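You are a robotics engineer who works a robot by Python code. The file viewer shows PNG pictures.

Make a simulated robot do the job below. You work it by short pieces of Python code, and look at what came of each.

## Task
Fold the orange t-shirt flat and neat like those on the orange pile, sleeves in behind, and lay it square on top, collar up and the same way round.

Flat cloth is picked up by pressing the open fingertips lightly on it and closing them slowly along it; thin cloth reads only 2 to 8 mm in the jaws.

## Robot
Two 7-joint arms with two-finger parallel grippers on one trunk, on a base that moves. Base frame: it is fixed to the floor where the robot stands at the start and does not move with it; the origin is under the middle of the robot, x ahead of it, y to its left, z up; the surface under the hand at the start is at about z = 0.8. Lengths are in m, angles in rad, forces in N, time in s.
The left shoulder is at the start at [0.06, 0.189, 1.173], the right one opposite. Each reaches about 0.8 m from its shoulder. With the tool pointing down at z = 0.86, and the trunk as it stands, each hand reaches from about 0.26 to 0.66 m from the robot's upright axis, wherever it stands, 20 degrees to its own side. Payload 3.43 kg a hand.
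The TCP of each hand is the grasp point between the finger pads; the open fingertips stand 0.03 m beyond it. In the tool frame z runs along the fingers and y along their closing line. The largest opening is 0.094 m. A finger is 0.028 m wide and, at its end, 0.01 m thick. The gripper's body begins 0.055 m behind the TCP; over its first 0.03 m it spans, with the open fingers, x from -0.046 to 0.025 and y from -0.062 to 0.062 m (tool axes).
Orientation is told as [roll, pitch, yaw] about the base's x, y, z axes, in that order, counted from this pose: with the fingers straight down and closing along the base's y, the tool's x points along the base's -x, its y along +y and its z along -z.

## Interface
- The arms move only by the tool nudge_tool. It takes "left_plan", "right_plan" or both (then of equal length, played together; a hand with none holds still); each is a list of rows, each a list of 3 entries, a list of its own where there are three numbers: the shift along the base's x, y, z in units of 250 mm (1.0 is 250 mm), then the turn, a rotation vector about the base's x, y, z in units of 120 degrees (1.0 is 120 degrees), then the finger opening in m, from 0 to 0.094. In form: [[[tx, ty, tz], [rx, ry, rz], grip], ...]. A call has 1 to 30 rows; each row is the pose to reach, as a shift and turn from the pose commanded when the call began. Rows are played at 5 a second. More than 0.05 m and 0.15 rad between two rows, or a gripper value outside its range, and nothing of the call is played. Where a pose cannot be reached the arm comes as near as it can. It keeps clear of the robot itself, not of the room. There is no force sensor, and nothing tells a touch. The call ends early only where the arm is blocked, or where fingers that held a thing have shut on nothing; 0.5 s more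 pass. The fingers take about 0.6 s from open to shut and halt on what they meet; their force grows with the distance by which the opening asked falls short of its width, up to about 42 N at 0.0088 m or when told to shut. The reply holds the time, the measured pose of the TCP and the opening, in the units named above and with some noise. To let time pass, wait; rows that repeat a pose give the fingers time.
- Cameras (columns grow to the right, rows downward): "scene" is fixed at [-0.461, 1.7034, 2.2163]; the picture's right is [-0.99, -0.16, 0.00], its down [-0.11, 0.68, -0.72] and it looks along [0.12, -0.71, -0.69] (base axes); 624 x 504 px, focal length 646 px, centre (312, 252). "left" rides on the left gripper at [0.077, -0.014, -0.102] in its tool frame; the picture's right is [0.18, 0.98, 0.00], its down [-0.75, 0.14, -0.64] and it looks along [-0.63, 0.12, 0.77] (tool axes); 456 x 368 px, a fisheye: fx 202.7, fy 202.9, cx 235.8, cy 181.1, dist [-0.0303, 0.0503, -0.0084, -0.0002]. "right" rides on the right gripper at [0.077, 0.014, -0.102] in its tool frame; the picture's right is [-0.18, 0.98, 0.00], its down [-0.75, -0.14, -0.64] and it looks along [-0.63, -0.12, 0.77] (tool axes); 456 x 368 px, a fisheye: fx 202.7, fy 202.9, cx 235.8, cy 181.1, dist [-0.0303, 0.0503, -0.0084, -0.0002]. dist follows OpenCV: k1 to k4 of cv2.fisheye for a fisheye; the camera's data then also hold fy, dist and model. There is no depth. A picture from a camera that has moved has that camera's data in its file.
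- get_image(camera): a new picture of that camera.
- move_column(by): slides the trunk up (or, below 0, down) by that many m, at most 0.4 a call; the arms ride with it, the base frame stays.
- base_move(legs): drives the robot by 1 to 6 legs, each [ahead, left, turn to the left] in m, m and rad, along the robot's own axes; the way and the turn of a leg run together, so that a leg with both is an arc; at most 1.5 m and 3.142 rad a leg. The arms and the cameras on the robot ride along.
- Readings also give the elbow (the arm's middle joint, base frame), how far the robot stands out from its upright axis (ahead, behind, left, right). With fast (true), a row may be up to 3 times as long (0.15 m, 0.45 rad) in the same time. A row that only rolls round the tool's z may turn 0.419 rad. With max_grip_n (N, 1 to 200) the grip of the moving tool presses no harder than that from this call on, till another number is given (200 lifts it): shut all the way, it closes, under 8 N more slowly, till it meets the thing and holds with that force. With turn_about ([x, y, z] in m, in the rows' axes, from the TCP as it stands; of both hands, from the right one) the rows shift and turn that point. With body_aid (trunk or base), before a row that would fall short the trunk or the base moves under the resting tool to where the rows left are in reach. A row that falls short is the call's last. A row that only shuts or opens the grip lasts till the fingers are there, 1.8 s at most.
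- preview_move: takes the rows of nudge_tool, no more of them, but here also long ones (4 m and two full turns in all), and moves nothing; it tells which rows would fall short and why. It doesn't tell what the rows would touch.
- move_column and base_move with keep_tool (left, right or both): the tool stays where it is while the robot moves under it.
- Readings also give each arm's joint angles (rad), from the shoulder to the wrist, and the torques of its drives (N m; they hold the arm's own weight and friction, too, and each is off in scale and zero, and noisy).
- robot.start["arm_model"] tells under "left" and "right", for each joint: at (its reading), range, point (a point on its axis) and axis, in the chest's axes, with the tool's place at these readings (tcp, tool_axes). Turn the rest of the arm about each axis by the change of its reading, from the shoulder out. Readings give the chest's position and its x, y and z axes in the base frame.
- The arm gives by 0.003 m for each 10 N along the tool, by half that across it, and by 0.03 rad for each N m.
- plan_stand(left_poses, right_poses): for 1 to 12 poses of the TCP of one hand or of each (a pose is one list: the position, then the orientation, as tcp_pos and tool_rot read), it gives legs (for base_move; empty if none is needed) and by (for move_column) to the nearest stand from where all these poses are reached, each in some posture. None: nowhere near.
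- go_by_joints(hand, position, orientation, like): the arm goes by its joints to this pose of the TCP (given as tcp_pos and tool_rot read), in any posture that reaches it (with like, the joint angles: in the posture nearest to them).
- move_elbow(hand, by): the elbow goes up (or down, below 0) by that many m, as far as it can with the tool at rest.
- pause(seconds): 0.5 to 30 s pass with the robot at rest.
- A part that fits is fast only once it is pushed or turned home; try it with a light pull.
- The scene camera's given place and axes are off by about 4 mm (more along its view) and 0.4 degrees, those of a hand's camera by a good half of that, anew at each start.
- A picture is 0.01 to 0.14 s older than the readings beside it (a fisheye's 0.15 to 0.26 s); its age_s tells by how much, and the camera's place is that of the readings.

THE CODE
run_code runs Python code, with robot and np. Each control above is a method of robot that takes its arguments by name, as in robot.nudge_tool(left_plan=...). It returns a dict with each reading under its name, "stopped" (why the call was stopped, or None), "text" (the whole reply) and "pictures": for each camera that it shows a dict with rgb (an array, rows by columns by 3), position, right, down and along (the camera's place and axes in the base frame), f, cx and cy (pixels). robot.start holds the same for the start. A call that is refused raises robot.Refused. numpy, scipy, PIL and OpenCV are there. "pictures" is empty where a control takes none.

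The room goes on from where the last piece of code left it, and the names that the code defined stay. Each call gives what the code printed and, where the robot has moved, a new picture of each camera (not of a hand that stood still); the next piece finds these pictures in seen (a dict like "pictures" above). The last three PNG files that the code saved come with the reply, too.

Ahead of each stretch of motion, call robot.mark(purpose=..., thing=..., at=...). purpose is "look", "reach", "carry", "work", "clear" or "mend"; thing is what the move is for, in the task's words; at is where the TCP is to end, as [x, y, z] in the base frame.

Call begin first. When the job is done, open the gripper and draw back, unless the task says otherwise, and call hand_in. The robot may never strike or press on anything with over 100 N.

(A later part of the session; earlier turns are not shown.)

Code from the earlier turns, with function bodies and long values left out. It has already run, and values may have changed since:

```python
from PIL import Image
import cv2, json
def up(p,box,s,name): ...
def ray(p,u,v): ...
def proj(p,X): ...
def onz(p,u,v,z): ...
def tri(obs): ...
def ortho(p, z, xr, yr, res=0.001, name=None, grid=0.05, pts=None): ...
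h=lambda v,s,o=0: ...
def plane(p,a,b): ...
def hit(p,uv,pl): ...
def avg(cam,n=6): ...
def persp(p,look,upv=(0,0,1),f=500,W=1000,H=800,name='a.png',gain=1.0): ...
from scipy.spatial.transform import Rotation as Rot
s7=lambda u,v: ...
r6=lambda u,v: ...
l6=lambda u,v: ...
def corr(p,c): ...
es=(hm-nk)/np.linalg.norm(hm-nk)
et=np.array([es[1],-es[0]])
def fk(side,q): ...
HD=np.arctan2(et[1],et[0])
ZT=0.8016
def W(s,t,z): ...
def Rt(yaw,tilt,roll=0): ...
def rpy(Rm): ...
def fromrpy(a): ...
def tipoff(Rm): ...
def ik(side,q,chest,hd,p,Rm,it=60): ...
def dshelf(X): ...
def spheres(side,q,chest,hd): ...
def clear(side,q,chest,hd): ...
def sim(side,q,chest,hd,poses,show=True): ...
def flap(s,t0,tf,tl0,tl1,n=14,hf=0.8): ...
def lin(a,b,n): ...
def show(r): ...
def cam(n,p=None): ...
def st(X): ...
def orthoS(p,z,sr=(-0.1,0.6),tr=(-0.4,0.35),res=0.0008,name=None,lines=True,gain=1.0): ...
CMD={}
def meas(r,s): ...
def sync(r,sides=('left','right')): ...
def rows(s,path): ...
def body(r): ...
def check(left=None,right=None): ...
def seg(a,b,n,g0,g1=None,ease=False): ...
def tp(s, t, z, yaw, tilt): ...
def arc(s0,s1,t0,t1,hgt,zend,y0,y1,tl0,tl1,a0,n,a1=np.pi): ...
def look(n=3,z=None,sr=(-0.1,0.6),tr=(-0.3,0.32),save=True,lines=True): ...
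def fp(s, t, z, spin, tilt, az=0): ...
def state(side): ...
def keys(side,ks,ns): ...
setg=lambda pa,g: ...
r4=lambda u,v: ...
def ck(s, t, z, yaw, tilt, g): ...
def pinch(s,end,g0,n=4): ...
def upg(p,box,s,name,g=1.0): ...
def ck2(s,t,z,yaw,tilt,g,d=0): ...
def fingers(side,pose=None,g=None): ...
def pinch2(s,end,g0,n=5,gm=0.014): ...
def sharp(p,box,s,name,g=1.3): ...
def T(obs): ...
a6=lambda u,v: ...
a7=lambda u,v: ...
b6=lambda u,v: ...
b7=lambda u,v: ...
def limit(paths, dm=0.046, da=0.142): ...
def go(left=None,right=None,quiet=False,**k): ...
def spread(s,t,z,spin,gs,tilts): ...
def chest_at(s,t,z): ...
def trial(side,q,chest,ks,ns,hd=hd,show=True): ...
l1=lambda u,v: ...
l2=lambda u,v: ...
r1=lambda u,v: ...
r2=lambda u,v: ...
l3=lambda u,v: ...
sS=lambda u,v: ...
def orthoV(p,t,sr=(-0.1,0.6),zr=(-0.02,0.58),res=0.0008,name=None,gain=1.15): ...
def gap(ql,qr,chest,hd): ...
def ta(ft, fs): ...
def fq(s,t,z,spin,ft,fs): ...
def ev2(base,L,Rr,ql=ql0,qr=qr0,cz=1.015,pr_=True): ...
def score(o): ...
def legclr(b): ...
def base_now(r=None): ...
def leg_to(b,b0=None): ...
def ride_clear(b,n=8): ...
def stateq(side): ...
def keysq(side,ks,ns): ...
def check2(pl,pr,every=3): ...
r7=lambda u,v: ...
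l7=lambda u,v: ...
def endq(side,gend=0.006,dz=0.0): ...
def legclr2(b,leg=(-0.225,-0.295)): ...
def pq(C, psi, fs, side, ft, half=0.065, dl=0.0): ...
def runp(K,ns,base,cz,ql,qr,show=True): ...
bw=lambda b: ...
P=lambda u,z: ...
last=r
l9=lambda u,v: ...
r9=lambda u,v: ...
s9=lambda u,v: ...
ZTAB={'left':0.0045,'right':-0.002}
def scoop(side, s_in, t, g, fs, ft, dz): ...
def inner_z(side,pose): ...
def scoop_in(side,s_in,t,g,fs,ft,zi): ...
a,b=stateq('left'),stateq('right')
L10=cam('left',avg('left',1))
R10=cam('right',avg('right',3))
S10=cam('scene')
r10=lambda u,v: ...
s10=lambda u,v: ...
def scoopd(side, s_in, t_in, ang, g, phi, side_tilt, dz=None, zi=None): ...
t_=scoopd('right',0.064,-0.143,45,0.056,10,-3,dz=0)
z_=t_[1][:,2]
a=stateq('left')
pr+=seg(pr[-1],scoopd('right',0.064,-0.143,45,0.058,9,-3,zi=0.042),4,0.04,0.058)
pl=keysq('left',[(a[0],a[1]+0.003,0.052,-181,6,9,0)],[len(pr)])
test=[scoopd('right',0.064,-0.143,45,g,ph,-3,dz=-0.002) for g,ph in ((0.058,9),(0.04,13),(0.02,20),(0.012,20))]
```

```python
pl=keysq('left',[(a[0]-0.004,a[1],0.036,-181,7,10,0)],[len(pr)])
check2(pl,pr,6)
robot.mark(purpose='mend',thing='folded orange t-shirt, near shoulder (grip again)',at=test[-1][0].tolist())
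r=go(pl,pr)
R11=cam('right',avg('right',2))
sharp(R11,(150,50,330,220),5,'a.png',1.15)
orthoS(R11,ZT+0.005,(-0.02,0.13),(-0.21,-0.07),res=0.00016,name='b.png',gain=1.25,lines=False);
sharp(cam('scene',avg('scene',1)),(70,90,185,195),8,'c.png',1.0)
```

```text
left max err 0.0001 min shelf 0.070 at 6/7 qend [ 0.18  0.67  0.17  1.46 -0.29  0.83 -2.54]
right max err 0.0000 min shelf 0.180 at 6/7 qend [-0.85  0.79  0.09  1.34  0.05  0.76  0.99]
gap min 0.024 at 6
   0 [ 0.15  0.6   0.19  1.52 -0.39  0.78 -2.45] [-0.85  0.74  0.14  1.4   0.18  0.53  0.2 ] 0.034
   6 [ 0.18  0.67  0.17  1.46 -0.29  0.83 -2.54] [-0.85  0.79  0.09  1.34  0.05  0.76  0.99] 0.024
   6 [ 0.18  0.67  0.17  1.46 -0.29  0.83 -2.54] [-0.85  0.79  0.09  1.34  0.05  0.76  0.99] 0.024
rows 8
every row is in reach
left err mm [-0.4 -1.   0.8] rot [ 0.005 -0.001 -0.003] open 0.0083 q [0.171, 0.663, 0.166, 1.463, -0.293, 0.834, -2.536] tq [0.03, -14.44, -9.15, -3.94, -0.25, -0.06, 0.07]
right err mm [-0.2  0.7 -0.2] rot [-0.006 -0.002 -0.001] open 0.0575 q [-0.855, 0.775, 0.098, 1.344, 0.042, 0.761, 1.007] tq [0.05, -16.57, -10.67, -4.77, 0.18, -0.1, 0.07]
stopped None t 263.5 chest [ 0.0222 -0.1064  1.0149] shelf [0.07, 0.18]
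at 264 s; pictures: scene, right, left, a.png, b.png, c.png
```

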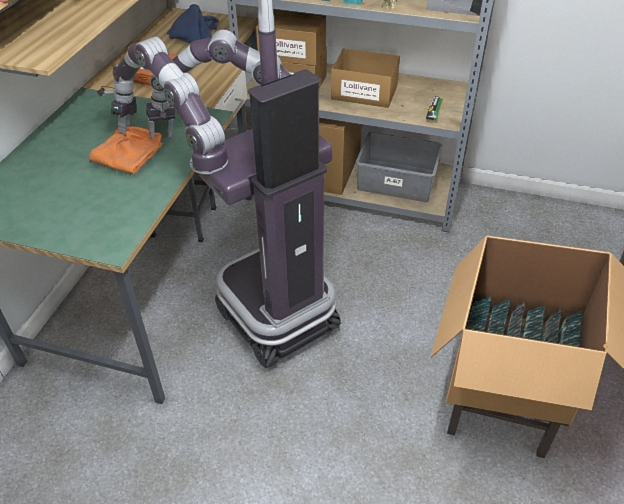

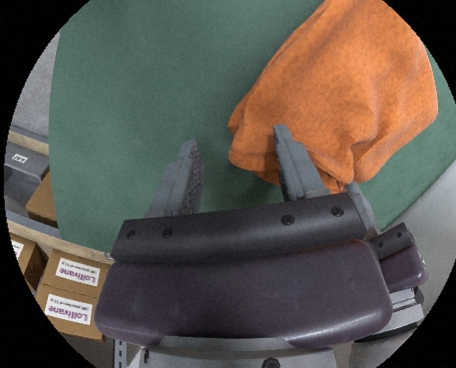

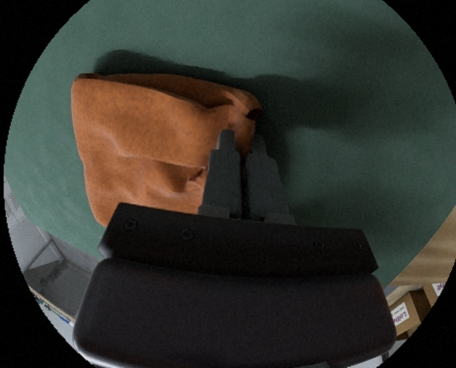

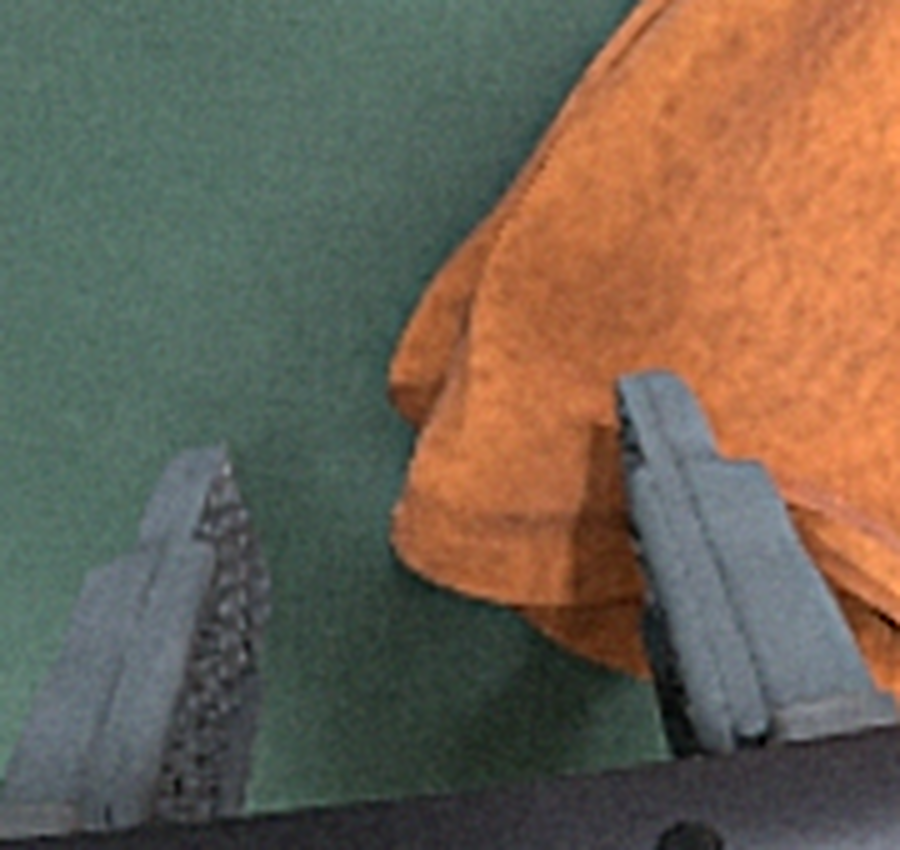

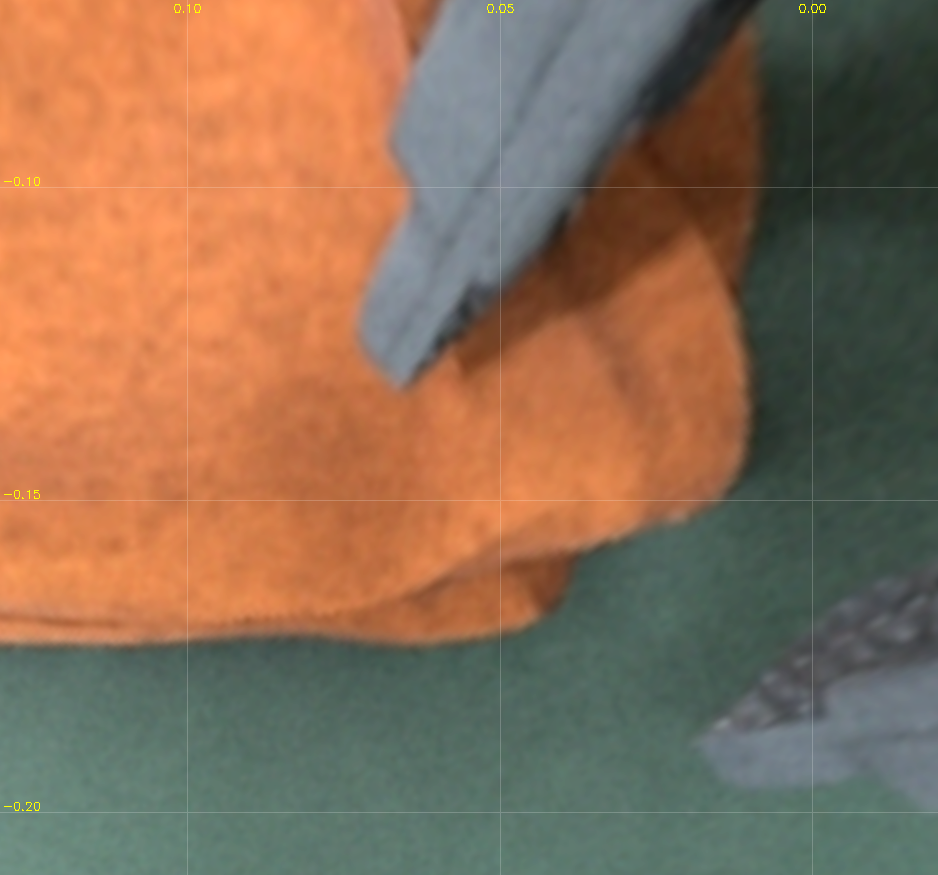

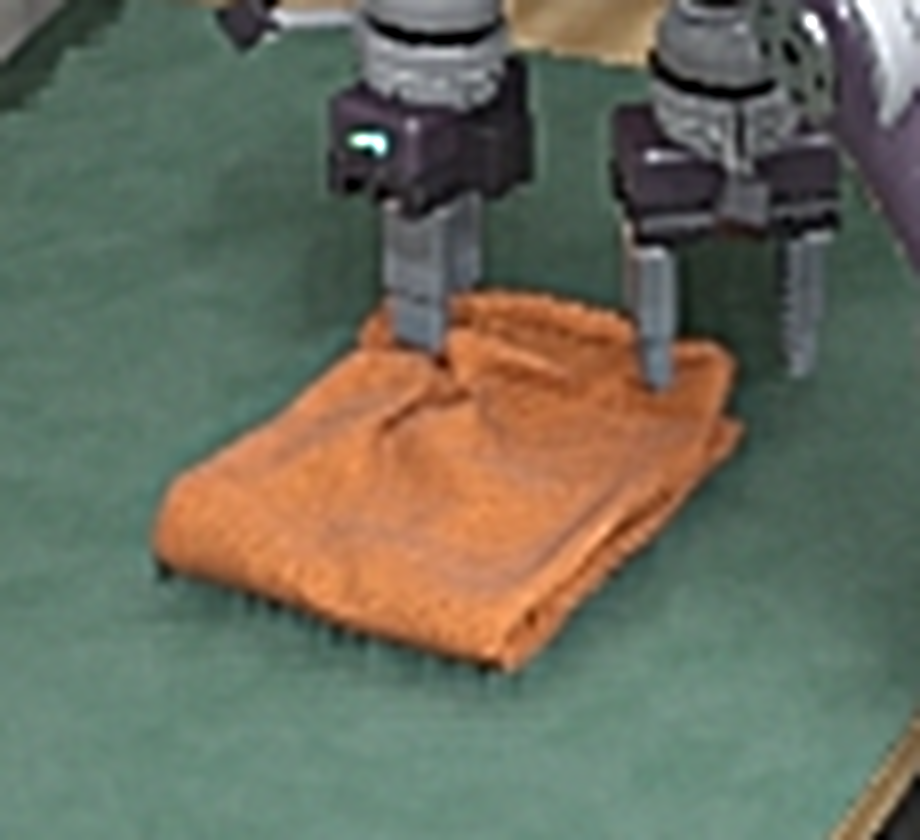

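```python
SD=lambda g,ph,**k: scoopd('right',0.066,-0.144,45,g,ph,-2,**k)
pr=[SD(0.056,10,dz=0.016),SD(0.052,10.5,dz=0.004),SD(0.048,11,dz=-0.002)]
pr+=[SD(g,ph,dz=dz) for g,ph,dz in [(0.042,12,-0.003),(0.036,13.5,-0.003),(0.030,15.5,-0.003),(0.024,18.5,-0.003),(0.019,21,-0.0025),(0.014,21,-0.0005)]]
pr+=[(*SD(0.011,21,dz=0.001)[:2],0.0)]*3
check2([(*CMD['left'],0.0)]*len(pr),pr,11)
r=go(right=pr)
R11=cam('right',avg('right',1))
sharp(R11,(150,50,330,220),5,'a.png',1.15)
sharp(cam('scene',avg('scene',1)),(70,90,185,195),8,'c.png',1.0)
```

```text
left max err 0.0000 min shelf 0.070 at 0/12 qend [ 0.17  0.67  0.17  1.46 -0.29  0.83 -2.54]
right max err 0.0001 min shelf 0.191 at 0/12 qend [-0.82  0.77  0.19  1.41  0.37  0.47  0.7 ]
gap min 0.034 at 0
   0 [ 0.17  0.67  0.17  1.46 -0.29  0.83 -2.54] [-0.84  0.8   0.11  1.34  0.09  0.72  0.96] 0.034
   11 [ 0.17  0.67  0.17  1.46 -0.29  0.83 -2.54] [-0.82  0.77  0.19  1.41  0.37  0.47  0.7 ] 0.045
   11 [ 0.17  0.67  0.17  1.46 -0.29  0.83 -2.54] [-0.82  0.77  0.19  1.41  0.37  0.47  0.7 ] 0.045
rows 12
every row is in reach
right err mm [0.2 0.2 0.3] rot [-0.004  0.002  0.005] open 0.0043 q [-0.824, 0.763, 0.194, 1.403, 0.356, 0.478, 0.71] tq [-0.66, -15.73, -9.71, -3.88, 0.3, -0.36, 0.08]
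stopped None t 266.1 chest [ 0.022  -0.1065  1.0148] shelf [0.07, 0.221]
at 266 s; pictures: scene, right, a.png, c.png
```

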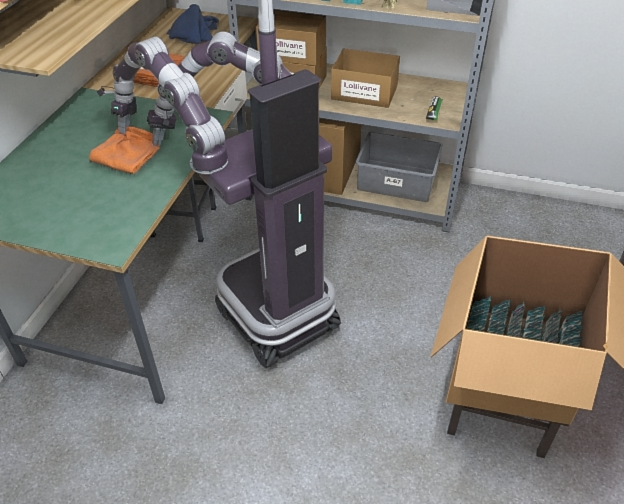

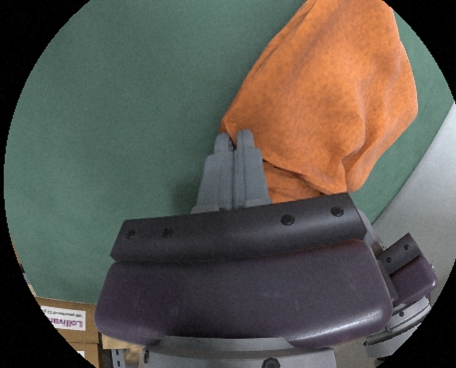

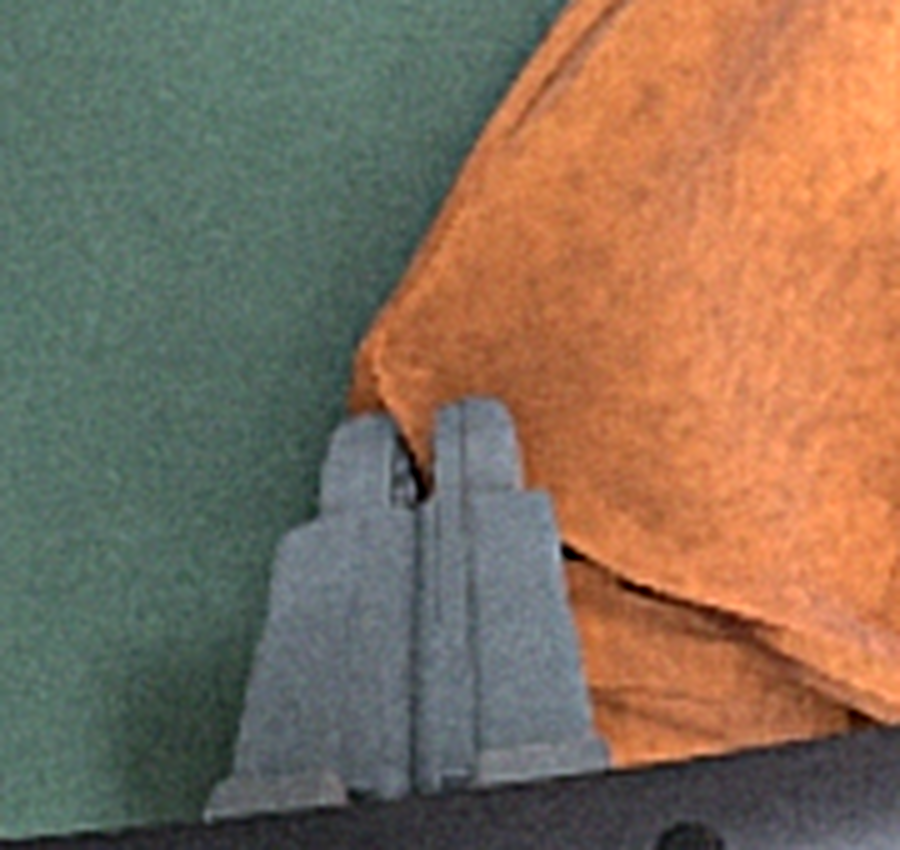

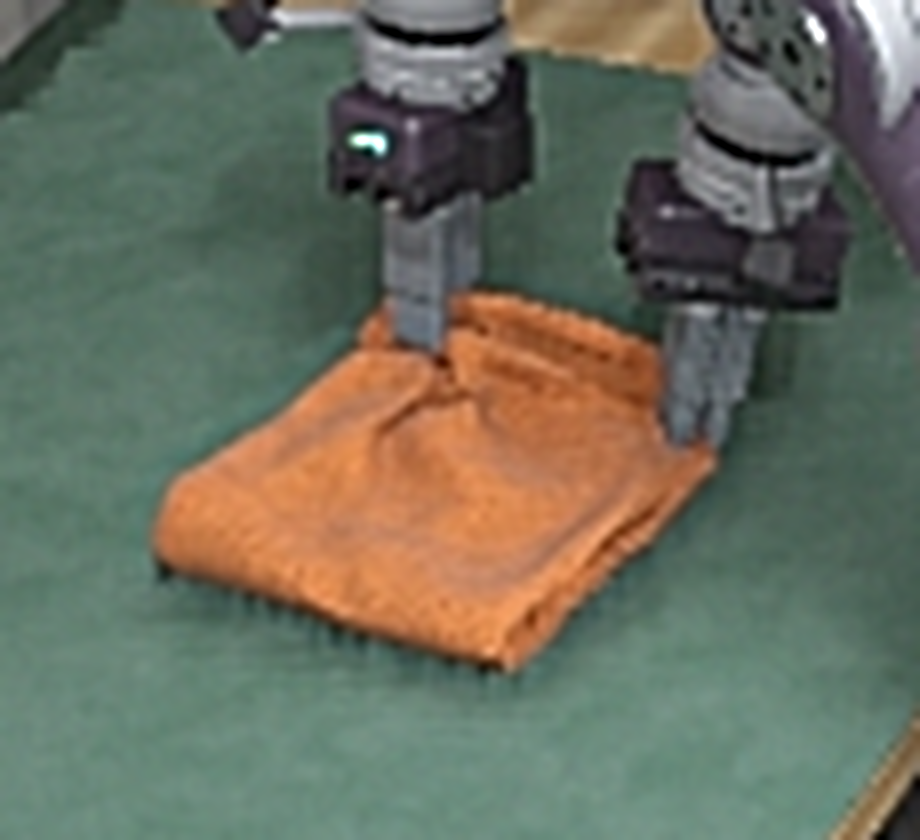

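```python
SD=lambda g,ph,**k: scoopd('right',0.068,-0.142,45,g,ph,-2,**k)
pr=[SD(0.016,14,zi=0.016),SD(0.034,7,zi=0.02),SD(0.054,3,zi=0.02),SD(0.056,3,zi=0.012),SD(0.056,3,zi=0.005)]
check2([(*CMD['left'],0.0)]*len(pr),pr,11)
r=go(right=pr)
p,Q=meas(r,'right'); c=p+0.03*Q[:,2]; y=Q[:,1]*np.sign(Q[:2,1]@es)
print('inner z',min((c+y*0.028+Q[:,0]*k)[2] for k in (-0.014,0.014))-ZT-ZTAB['right'],'outer',min((c-y*0.038+Q[:,0]*k)[2] for k in (-0.014,0.014))-ZT-ZTAB['right'])
R11=cam('right',avg('right',2))
sharp(R11,(150,50,330,220),5,'a.png',1.15)
orthoS(R11,ZT+0.002,(-0.02,0.13),(-0.21,-0.07),res=0.00016,name='b.png',gain=1.25,lines=False);
```

```text
left max err 0.0000 min shelf 0.070 at 0/5 qend [ 0.18  0.67  0.17  1.46 -0.29  0.83 -2.54]
right max err 0.0001 min shelf 0.176 at 2/5 qend [-0.88  0.93  0.06  1.2  -0.    0.88  1.05]
gap min 0.015 at 2
   0 [ 0.18  0.67  0.17  1.46 -0.29  0.83 -2.54] [-0.85  0.84  0.11  1.31  0.16  0.66  0.92] 0.032
   4 [ 0.18  0.67  0.17  1.46 -0.29  0.83 -2.54] [-0.88  0.93  0.06  1.2  -0.    0.88  1.05] 0.027
rows 5
every row is in reach
right err mm [0.4 0.6 2.9] rot [-0.003 -0.004  0.006] open 0.0542 q [-0.878, 0.922, 0.068, 1.203, -0.009, 0.881, 1.054] tq [0.5, -14.51, -8.05, -2.91, -0.04, 0.0, 0.09]
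stopped None t 267.7 chest [ 0.0215 -0.106   1.015 ] shelf [0.071, 0.186]
inner z 0.007917896939041299 outer 0.004358478225081926
at 268 s; pictures: scene, right, a.png, b.png
```

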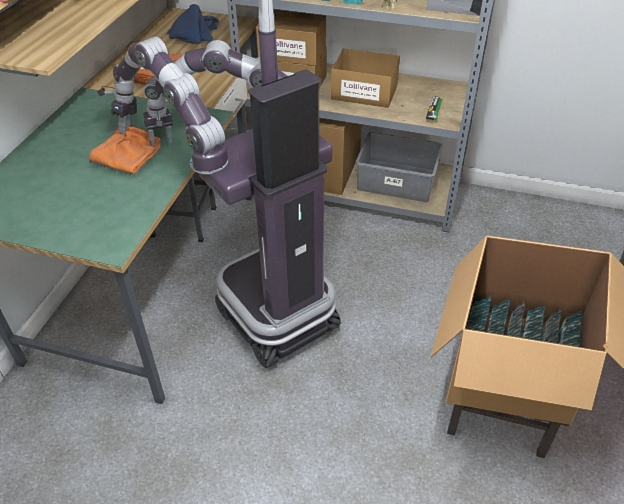

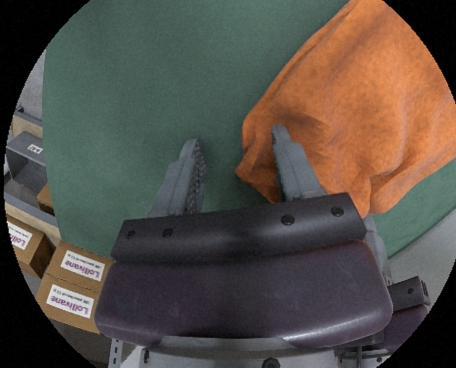

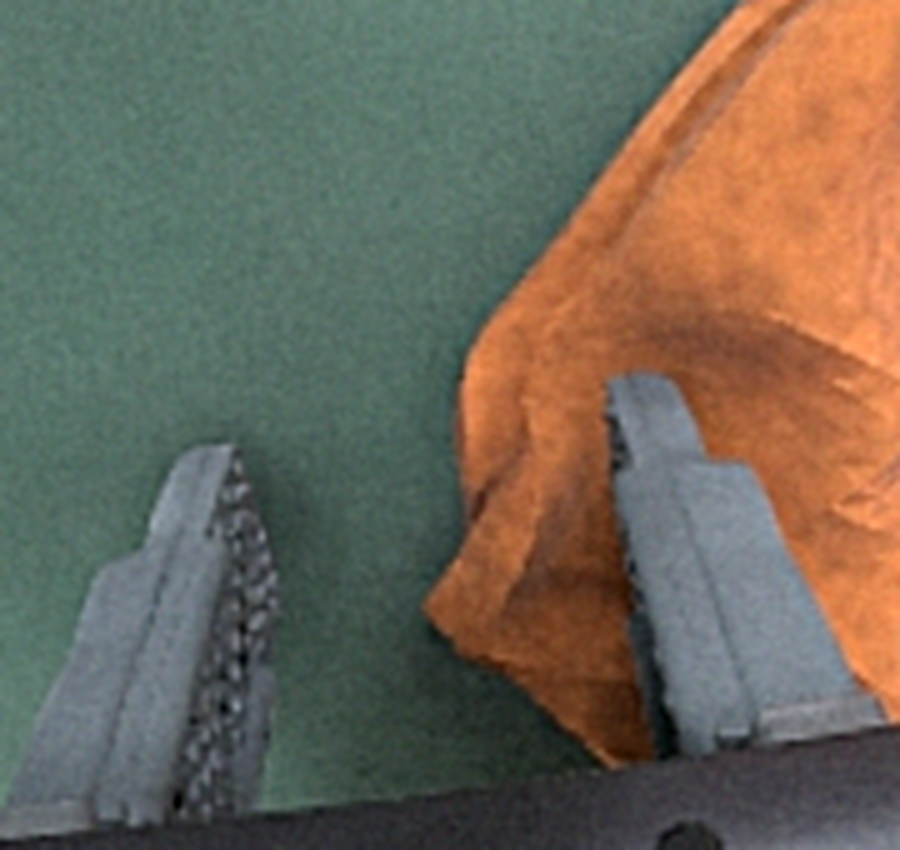

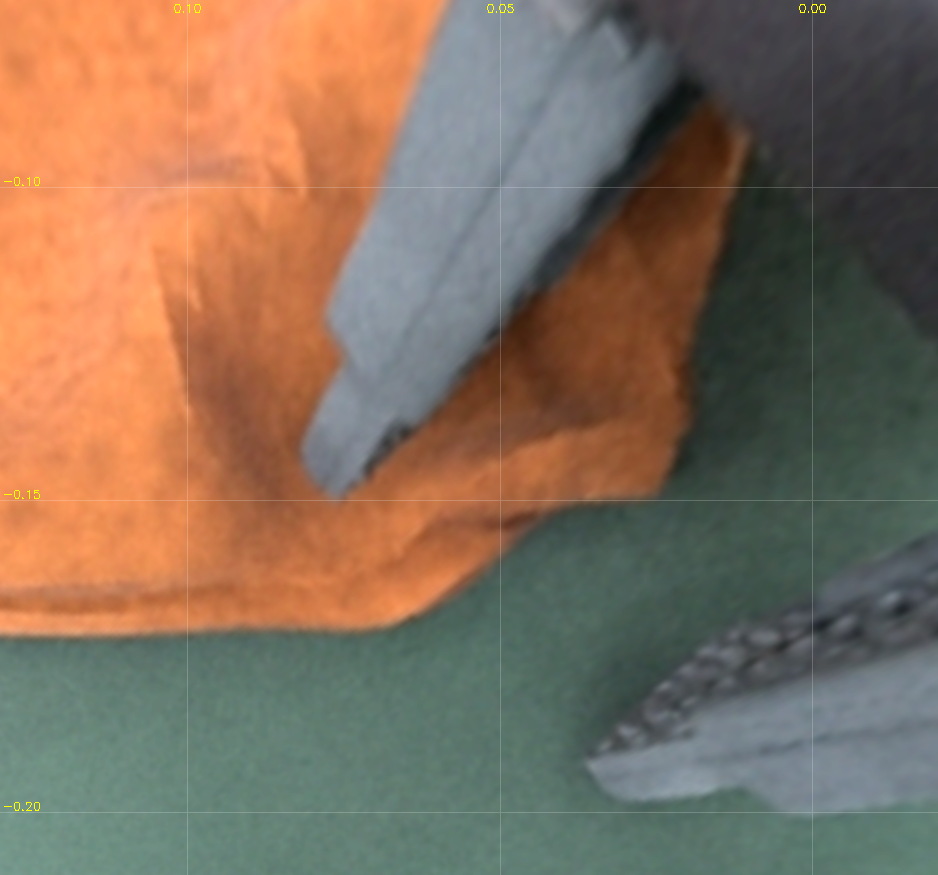

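```python
print(stateq('left').round(4), stateq('right').round(4))
print(fingers('right'), fingers('left'))
pr_=cam('right',avg('right',3)); ps_=cam('scene',avg('scene',3)); pl_=cam('left',avg('left',2))
Image.fromarray(cv2.resize(pr_['rgb'],None,fx=2.5,fy=2.5,interpolation=cv2.INTER_CUBIC)).save('r.png')
Image.fromarray(cv2.resize(pl_['rgb'],None,fx=2,fy=2,interpolation=cv2.INTER_CUBIC)).save('l.png')
Image.fromarray(cv2.resize(ps_['rgb'],None,fx=2,fy=2,interpolation=cv2.INTER_CUBIC)).save('s.png')
print({k:last[k] for k in last if k not in('pictures','text')})
```

```text
[ 6.33e-02 -1.00e-02  3.60e-02 -1.81e+02  7.00e+00  1.00e+01  0.00e+00] [ 4.82000e-02 -1.61800e-01  2.00000e-04 -4.50306e+01  3.53520e+00
  7.06500e-01  5.60000e-02]
[[0.0779, -0.1519, 0.0012], [0.0384, -0.1914, -0.0017]] [[0.0639, -0.0239, 0.0344], [0.0639, -0.0239, 0.0344]]
{'stopped': None, 'time': 267.7, 'left_tcp_pos': [0.6078, -0.2524, 0.8677], 'left_tool_rot': [-0.183, 0.119, 2.923], 'left_opening': 0.0083, 'left_joint angles': [0.169, 0.663, 0.166, 1.464, -0.293, 0.831, -2.534], 'left_joint torques': [0.18, -13.44, -9.25, -4.4, -0.16, 0.03, 0.04], 'left_elbow': [0.39, -0.153, 1.2221], 'right_tcp_pos': [0.4601, -0.2347, 0.8347], 'right_tool_rot': [0.054, -0.04, -0.958], 'right_opening': 0.0542, 'right_joint angles': [-0.878, 0.922, 0.068, 1.203, -0.009, 0.881, 1.054], 'right_joint torques': [0.5, -14.51, -8.05, -2.91, -0.04, 0.0, 0.09], 'right_elbow': [0.2058, -0.256, 1.169], "right joints allow a turn about the tool's z of": [1.92, -4.014], 'trunk travel left (down, up)': [-0.587, 0.403], 'robot x, y, heading': [0.0204, -0.1105, -0.784], 'stands out': [0.6, 0.26, 0.36, 0.28], 'chest position': [0.0215, -0.106, 1.015], 'chest axes': [[0.706, -0.7082, -0.0012], [0.7082, 0.706, -0.001], [0.0016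, -0.0001, 1.0]]}
at 268 s; pictures: r.png, l.png, s.png
```

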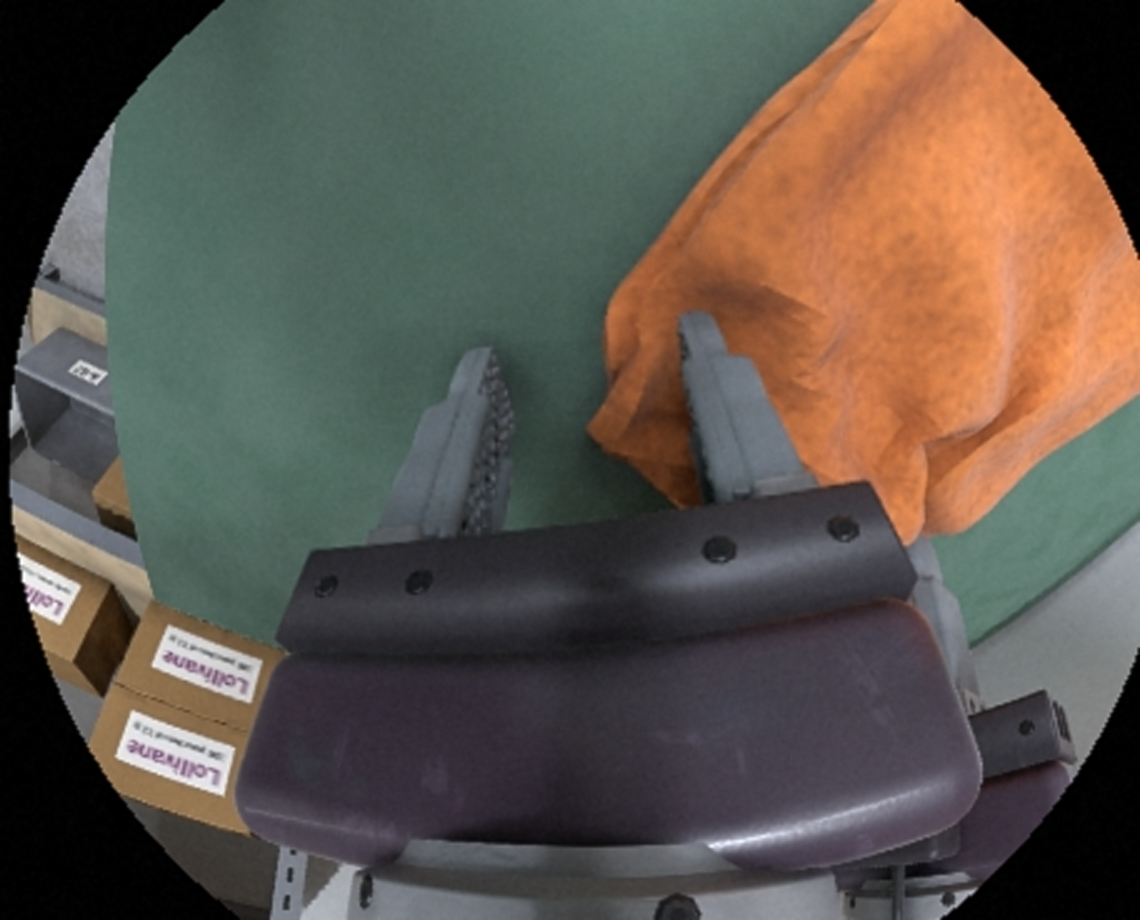

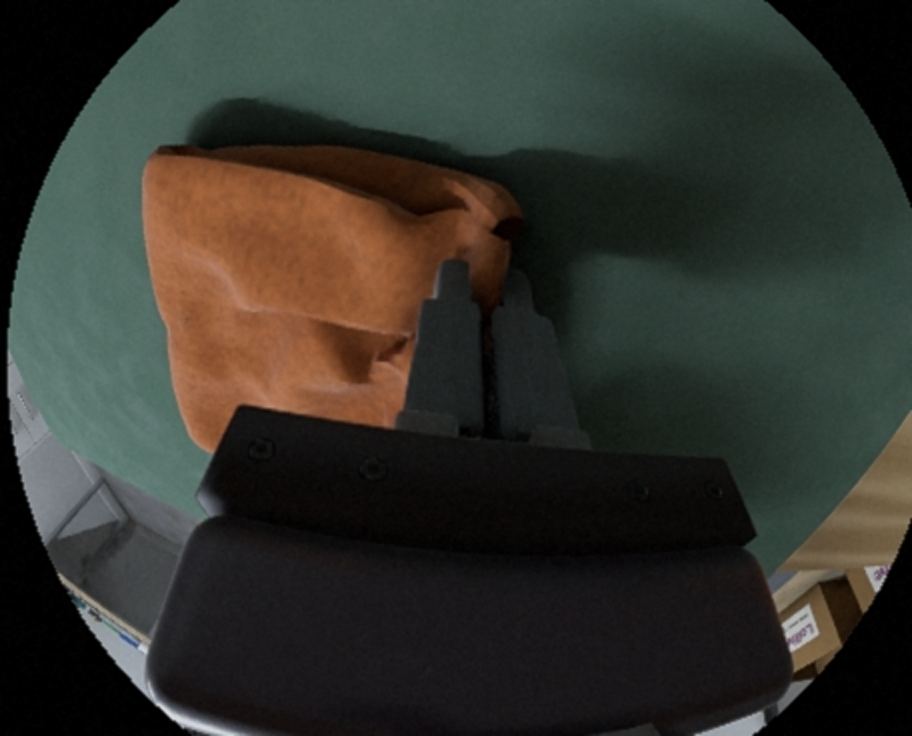

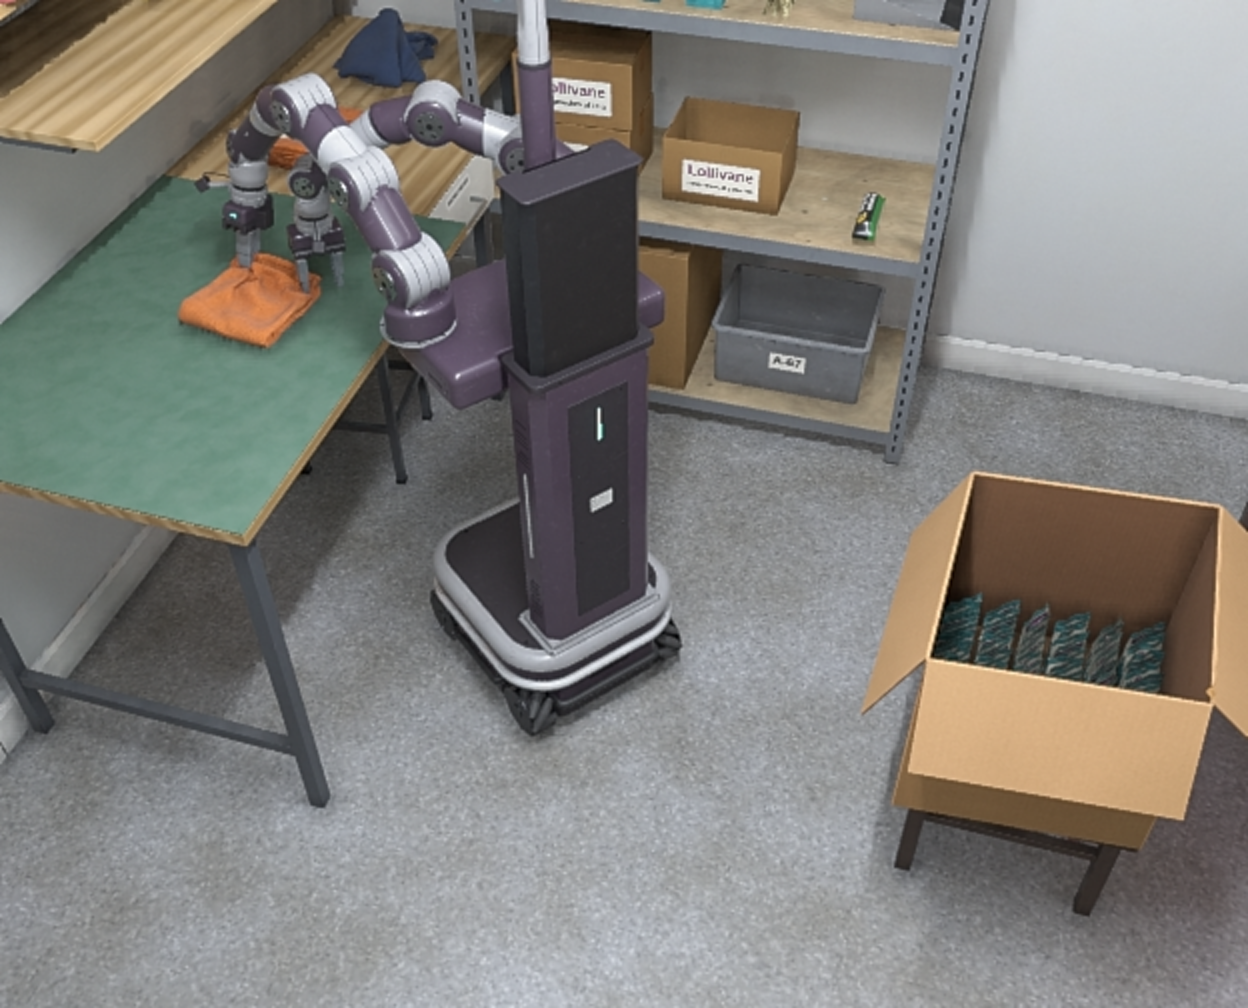

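```python
print('now',inner_z('right',(*meas(last,'right'),0.0542)))
S2=lambda g,ph,**k: scoopd('right',0.081,-0.131,45,g,ph,-2,**k)
pr=[scoopd('right',0.069,-0.141,45,0.062,3,-2,zi=0.019),scoopd('right',0.077,-0.134,45,0.07,3,-2,zi=0.024),S2(0.07,3,zi=0.018),S2(0.07,3.5,zi=0.010),S2(0.07,4,zi=0.0058)]
pl=[(*CMD['left'],0.0)]*len(pr)
check2(pl,pr,1)
test=[S2(g,np.degrees(np.arcsin(0.0075/(max(g,0.02)+0.01))),zi=0.005) for g in (0.07,0.06,0.05,0.04,0.03,0.02,0.008)]
check2([(*CMD['left'],0.0)]*len(test),test,2)
```

```text
now 0.00786935941112374
left max err 0.0000 min shelf 0.070 at 0/5 qend [ 0.18  0.67  0.17  1.46 -0.29  0.83 -2.54]
right max err 0.0002 min shelf 0.172 at 1/5 qend [-0.88  0.95  0.06  1.17  0.01  0.88  1.06]
gap min 0.011 at 1
   0 [ 0.18  0.67  0.17  1.46 -0.29  0.83 -2.54] [-0.87  0.91  0.06  1.21 -0.    0.91  1.05] 0.017
   1 [ 0.18  0.67  0.17  1.46 -0.29  0.83 -2.54] [-0.88  0.92  0.05  1.17 -0.    0.93  1.06] 0.011
   2 [ 0.18  0.67  0.17  1.46 -0.29  0.83 -2.54] [-0.89  0.95  0.04  1.15 -0.01  0.94  1.07] 0.013
   3 [ 0.18  0.67  0.17  1.46 -0.29  0.83 -2.54] [-0.88  0.95  0.05  1.16 -0.    0.91  1.06] 0.021
   4 [ 0.18  0.67  0.17  1.46 -0.29  0.83 -2.54] [-0.88  0.95  0.06  1.17  0.01  0.88  1.06] 0.025
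   4 [ 0.18  0.67  0.17  1.46 -0.29  0.83 -2.54] [-0.88  0.95  0.06  1.17  0.01  0.88  1.06] 0.025
rows 5
every row is in reach
left max err 0.0000 min shelf 0.070 at 0/7 qend [ 0.18  0.67  0.17  1.46 -0.29  0.83 -2.54]
right max err 0.0002 min shelf 0.190 at 2/7 qend [-0.87  0.91  0.1   1.22  0.15  0.68  0.94]
gap min 0.021 at 6
   0 [ 0.18  0.67  0.17  1.46 -0.29  0.83 -2.54] [-0.88  0.93  0.07  1.2   0.02  0.84  1.04] 0.029
   2 [ 0.18  0.67  0.17  1.46 -0.29  0.83 -2.54] [-0.88  0.94  0.07  1.18  0.04  0.82  1.03] 0.025
   4 [ 0.18  0.67  0.17  1.46 -0.29  0.83 -2.54] [-0.88  0.93  0.08  1.2   0.09  0.75  0.99] 0.023
   6 [ 0.18  0.67  0.17  1.46 -0.29  0.83 -2.54] [-0.87  0.91  0.1   1.22  0.15  0.68  0.94] 0.021
   6 [ 0.18  0.67  0.17  1.46 -0.29  0.83 -2.54] [-0.87  0.91  0.1   1.22  0.15  0.68  0.94] 0.021
rows 7
every row is in reach
at 268 s; pictures: scene
```

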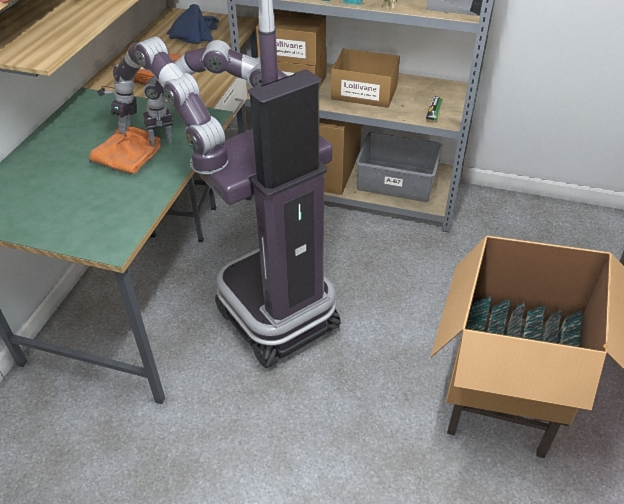

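```python
robot.mark(purpose='mend',thing='orange t-shirt, near shoulder corner',at=pr[-1][0].round(3).tolist())
r=go(right=pr)
m=meas(r,'right'); print('h',inner_z('right',(*m,r['right_opening'])), r['right_joint torques'], fingers('right',m,r['right_opening']))
pr_=cam('right',avg('right',2))
Image.fromarray(cv2.resize(pr_['rgb'],None,fx=2.5,fy=2.5,interpolation=cv2.INTER_CUBIC)).save('r.png')
```

```text
right err mm [0.5 0.2 2.4] rot [-0.    -0.004 -0.001] open 0.07 q [-0.885, 0.939, 0.065, 1.173, 0.003, 0.88, 1.061] tq [-0.13, -14.99, -8.58, -3.45, -0.03, -0.18, 0.09]
stopped None t 269.1 chest [ 0.0215 -0.1061  1.0149] shelf [0.071, 0.184]
h 0.008333479856646538 [-0.13, -14.99, -8.58, -3.45, -0.03, -0.18, 0.09] [[0.0912, -0.1402, 0.0045], [0.0419, -0.1897, -0.0006]]
at 269 s; pictures: scene, right, r.png
```

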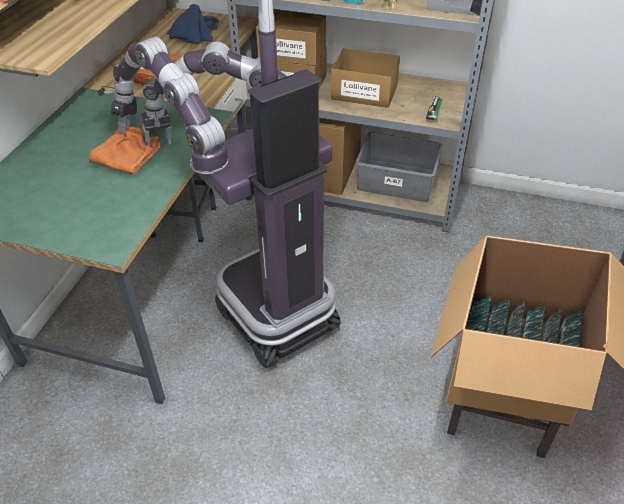

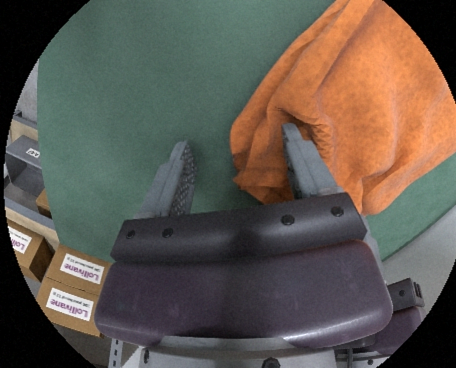

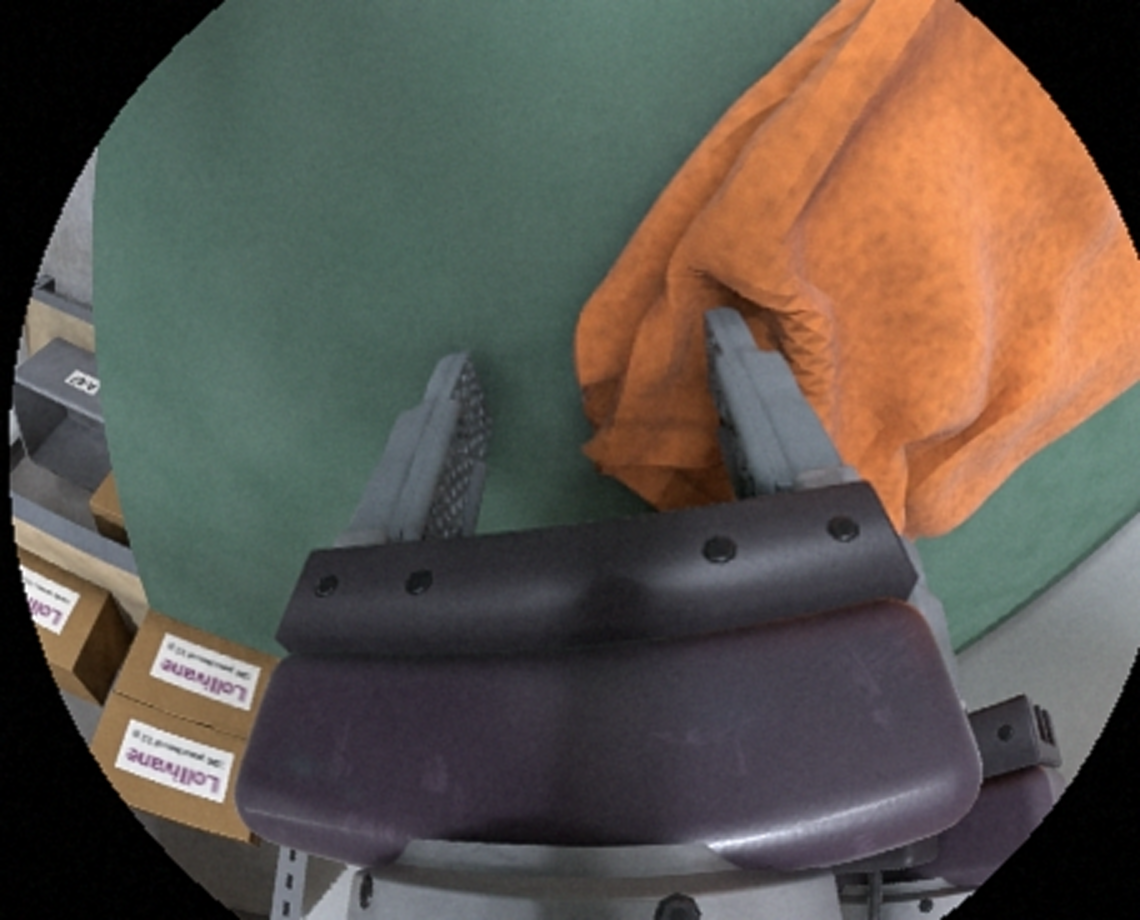

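```python
gs=[0.066,0.058,0.051,0.045,0.040,0.035,0.030,0.025,0.020,0.015]
pr=[S2(g,np.degrees(np.arcsin(0.0085/(max(g,0.02)+0.01))),zi=0.0050) for g in gs]
phf=np.degrees(np.arcsin(0.0085/0.03))
fin=S2(0.009,phf,zi=0.0055); pr+=[(fin[0],fin[1],0.0)]*2
robot.mark(purpose='reach',thing='orange t-shirt, near shoulder corner',at=fin[0].round(3).tolist())
r=go(right=pr)
m=meas(r,'right'); print('h',inner_z('right',(*m,r['right_opening'])), r['right_opening'], fingers('right',m,r['right_opening']))
pr_=cam('right',avg('right',2))
Image.fromarray(cv2.resize(pr_['rgb'],None,fx=2.5,fy=2.5,interpolation=cv2.INTER_CUBIC)).save('r.png')
```

```text
right err mm [-0.3 -0.9  2.2] rot [-0.003 -0.003  0.003] open 0.0073 q [-0.866, 0.871, 0.126, 1.258, 0.188, 0.625, 0.904] tq [-1.04, -14.44, -9.03, -3.99, 0.4, -0.59, 0.09]
stopped None t 271.5 chest [ 0.0215 -0.1063  1.0147] shelf [0.071, 0.201]
h 0.007360457472657208 0.0073 [[0.0894, -0.1415, 0.0036], [0.0844, -0.1464, 0.0015]]
at 272 s; pictures: scene, right, r.png
```

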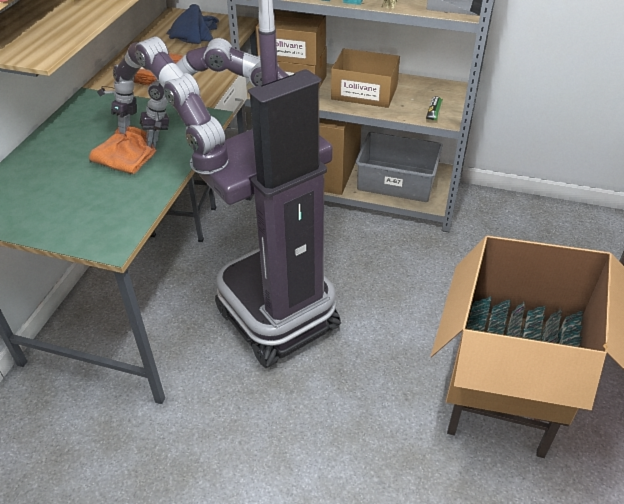

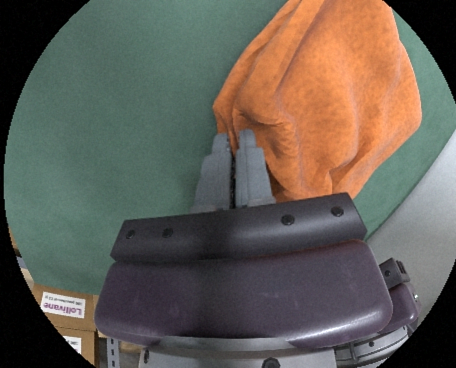

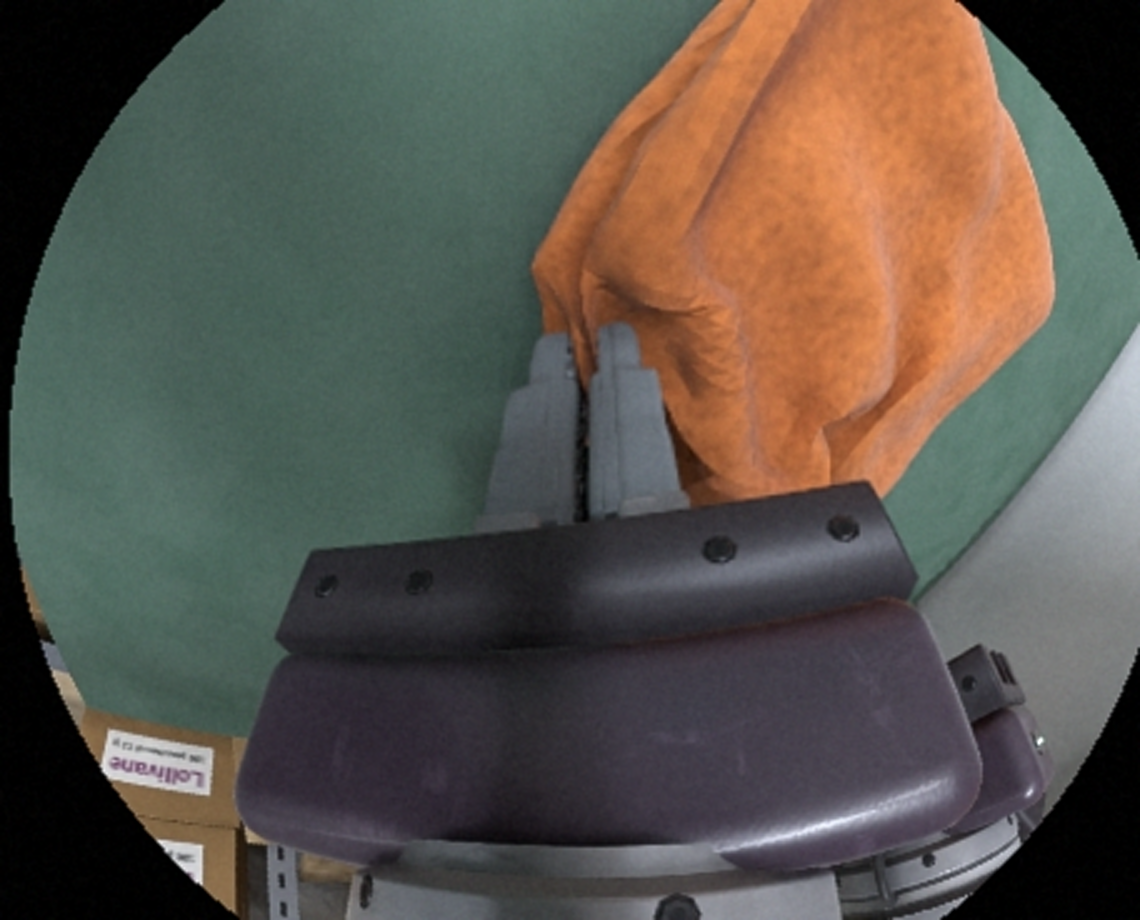

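```python
print(stateq('right').round(3))
pr=keysq('right',[(0.074,-0.135,0.05,-28,19,9,0.0)],[4])
pl=keysq('left',[(0.058,-0.010,0.055,-181,7,9,0.0)],[4])
check2(pl,pr,1)
```

```text
[ 7.8000e-02 -1.3400e-01  1.0000e-03 -4.4104e+01  1.2997e+01  1.0379e+01
  0.0000e+00]
left max err 0.0000 min shelf 0.061 at 3/4 qend [ 0.17  0.65  0.14  1.45 -0.25  0.87 -2.57]
right max err 0.0002 min shelf 0.187 at 3/4 qend [-0.88  0.73  0.14  1.36  0.11  0.55  0.71]
gap min 0.026 at 0
   0 [ 0.17  0.67  0.16  1.46 -0.28  0.84 -2.55] [-0.87  0.84  0.13  1.28  0.17  0.61  0.85] 0.026
   1 [ 0.17  0.66  0.16  1.46 -0.27  0.85 -2.56] [-0.87  0.8   0.13  1.31  0.15  0.59  0.8 ] 0.029
   2 [ 0.17  0.65  0.15  1.45 -0.26  0.86 -2.56] [-0.88  0.76  0.14  1.34  0.13  0.57  0.75] 0.033
   3 [ 0.17  0.65  0.14  1.45 -0.25  0.87 -2.57] [-0.88  0.73  0.14  1.36  0.11  0.55  0.71] 0.033
   3 [ 0.17  0.65  0.14  1.45 -0.25  0.87 -2.57] [-0.88  0.73  0.14  1.36  0.11  0.55  0.71] 0.033
rows 4
every row is in reach
at 272 s; pictures: scene
```

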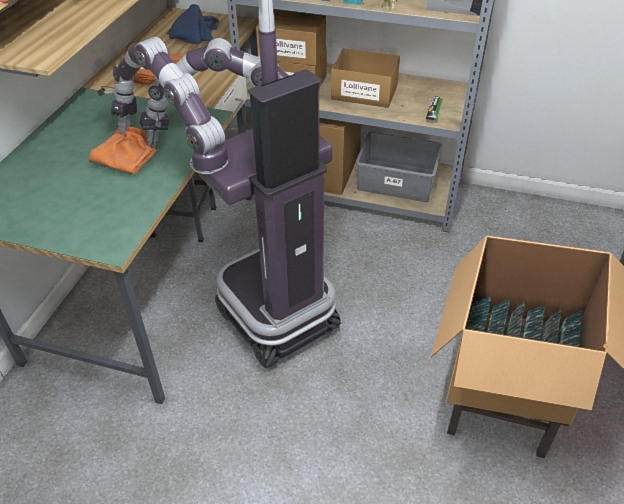

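```python
robot.mark(purpose='carry',thing='orange t-shirt',at=pr[-1][0].round(3).tolist())
r=go(left=pl,right=pr)
pr_=cam('right',avg('right',2)); ps_=cam('scene',avg('scene',3)); pl_=cam('left',avg('left',2))
Image.fromarray(cv2.resize(pr_['rgb'],None,fx=2.5,fy=2.5,interpolation=cv2.INTER_CUBIC)).save('r.png')
Image.fromarray(cv2.resize(np.clip(pl_['rgb']*1.3,0,255).astype(np.uint8),None,fx=2.5,fy=2.5,interpolation=cv2.INTER_CUBIC)).save('l.png')
Image.fromarray(cv2.resize(ps_['rgb'][80:190,70:200],None,fx=8,fy=8,interpolation=cv2.INTER_CUBIC)).save('s.png')
```

```text
left err mm [-0.7 -0.7  0.5] rot [ 0.005  0.004 -0.003] open 0.0083 q [0.169, 0.642, 0.145, 1.454, -0.257, 0.876, -2.569] tq [0.34, -13.62, -9.68, -4.55, -0.09, -0.08, 0.01]
right err mm [0.6 0.  0.5] rot [-0.003  0.001  0.   ] open 0.0073 q [-0.885, 0.723, 0.141, 1.363, 0.098, 0.553, 0.714] tq [-0.53, -15.88, -11.02, -5.29, 0.04, -0.29, 0.11]
stopped None t 273.2 chest [ 0.0221 -0.106   1.0147] shelf [0.06, 0.185]
at 273 s; pictures: scene, right, left, r.png, l.png, s.png
```

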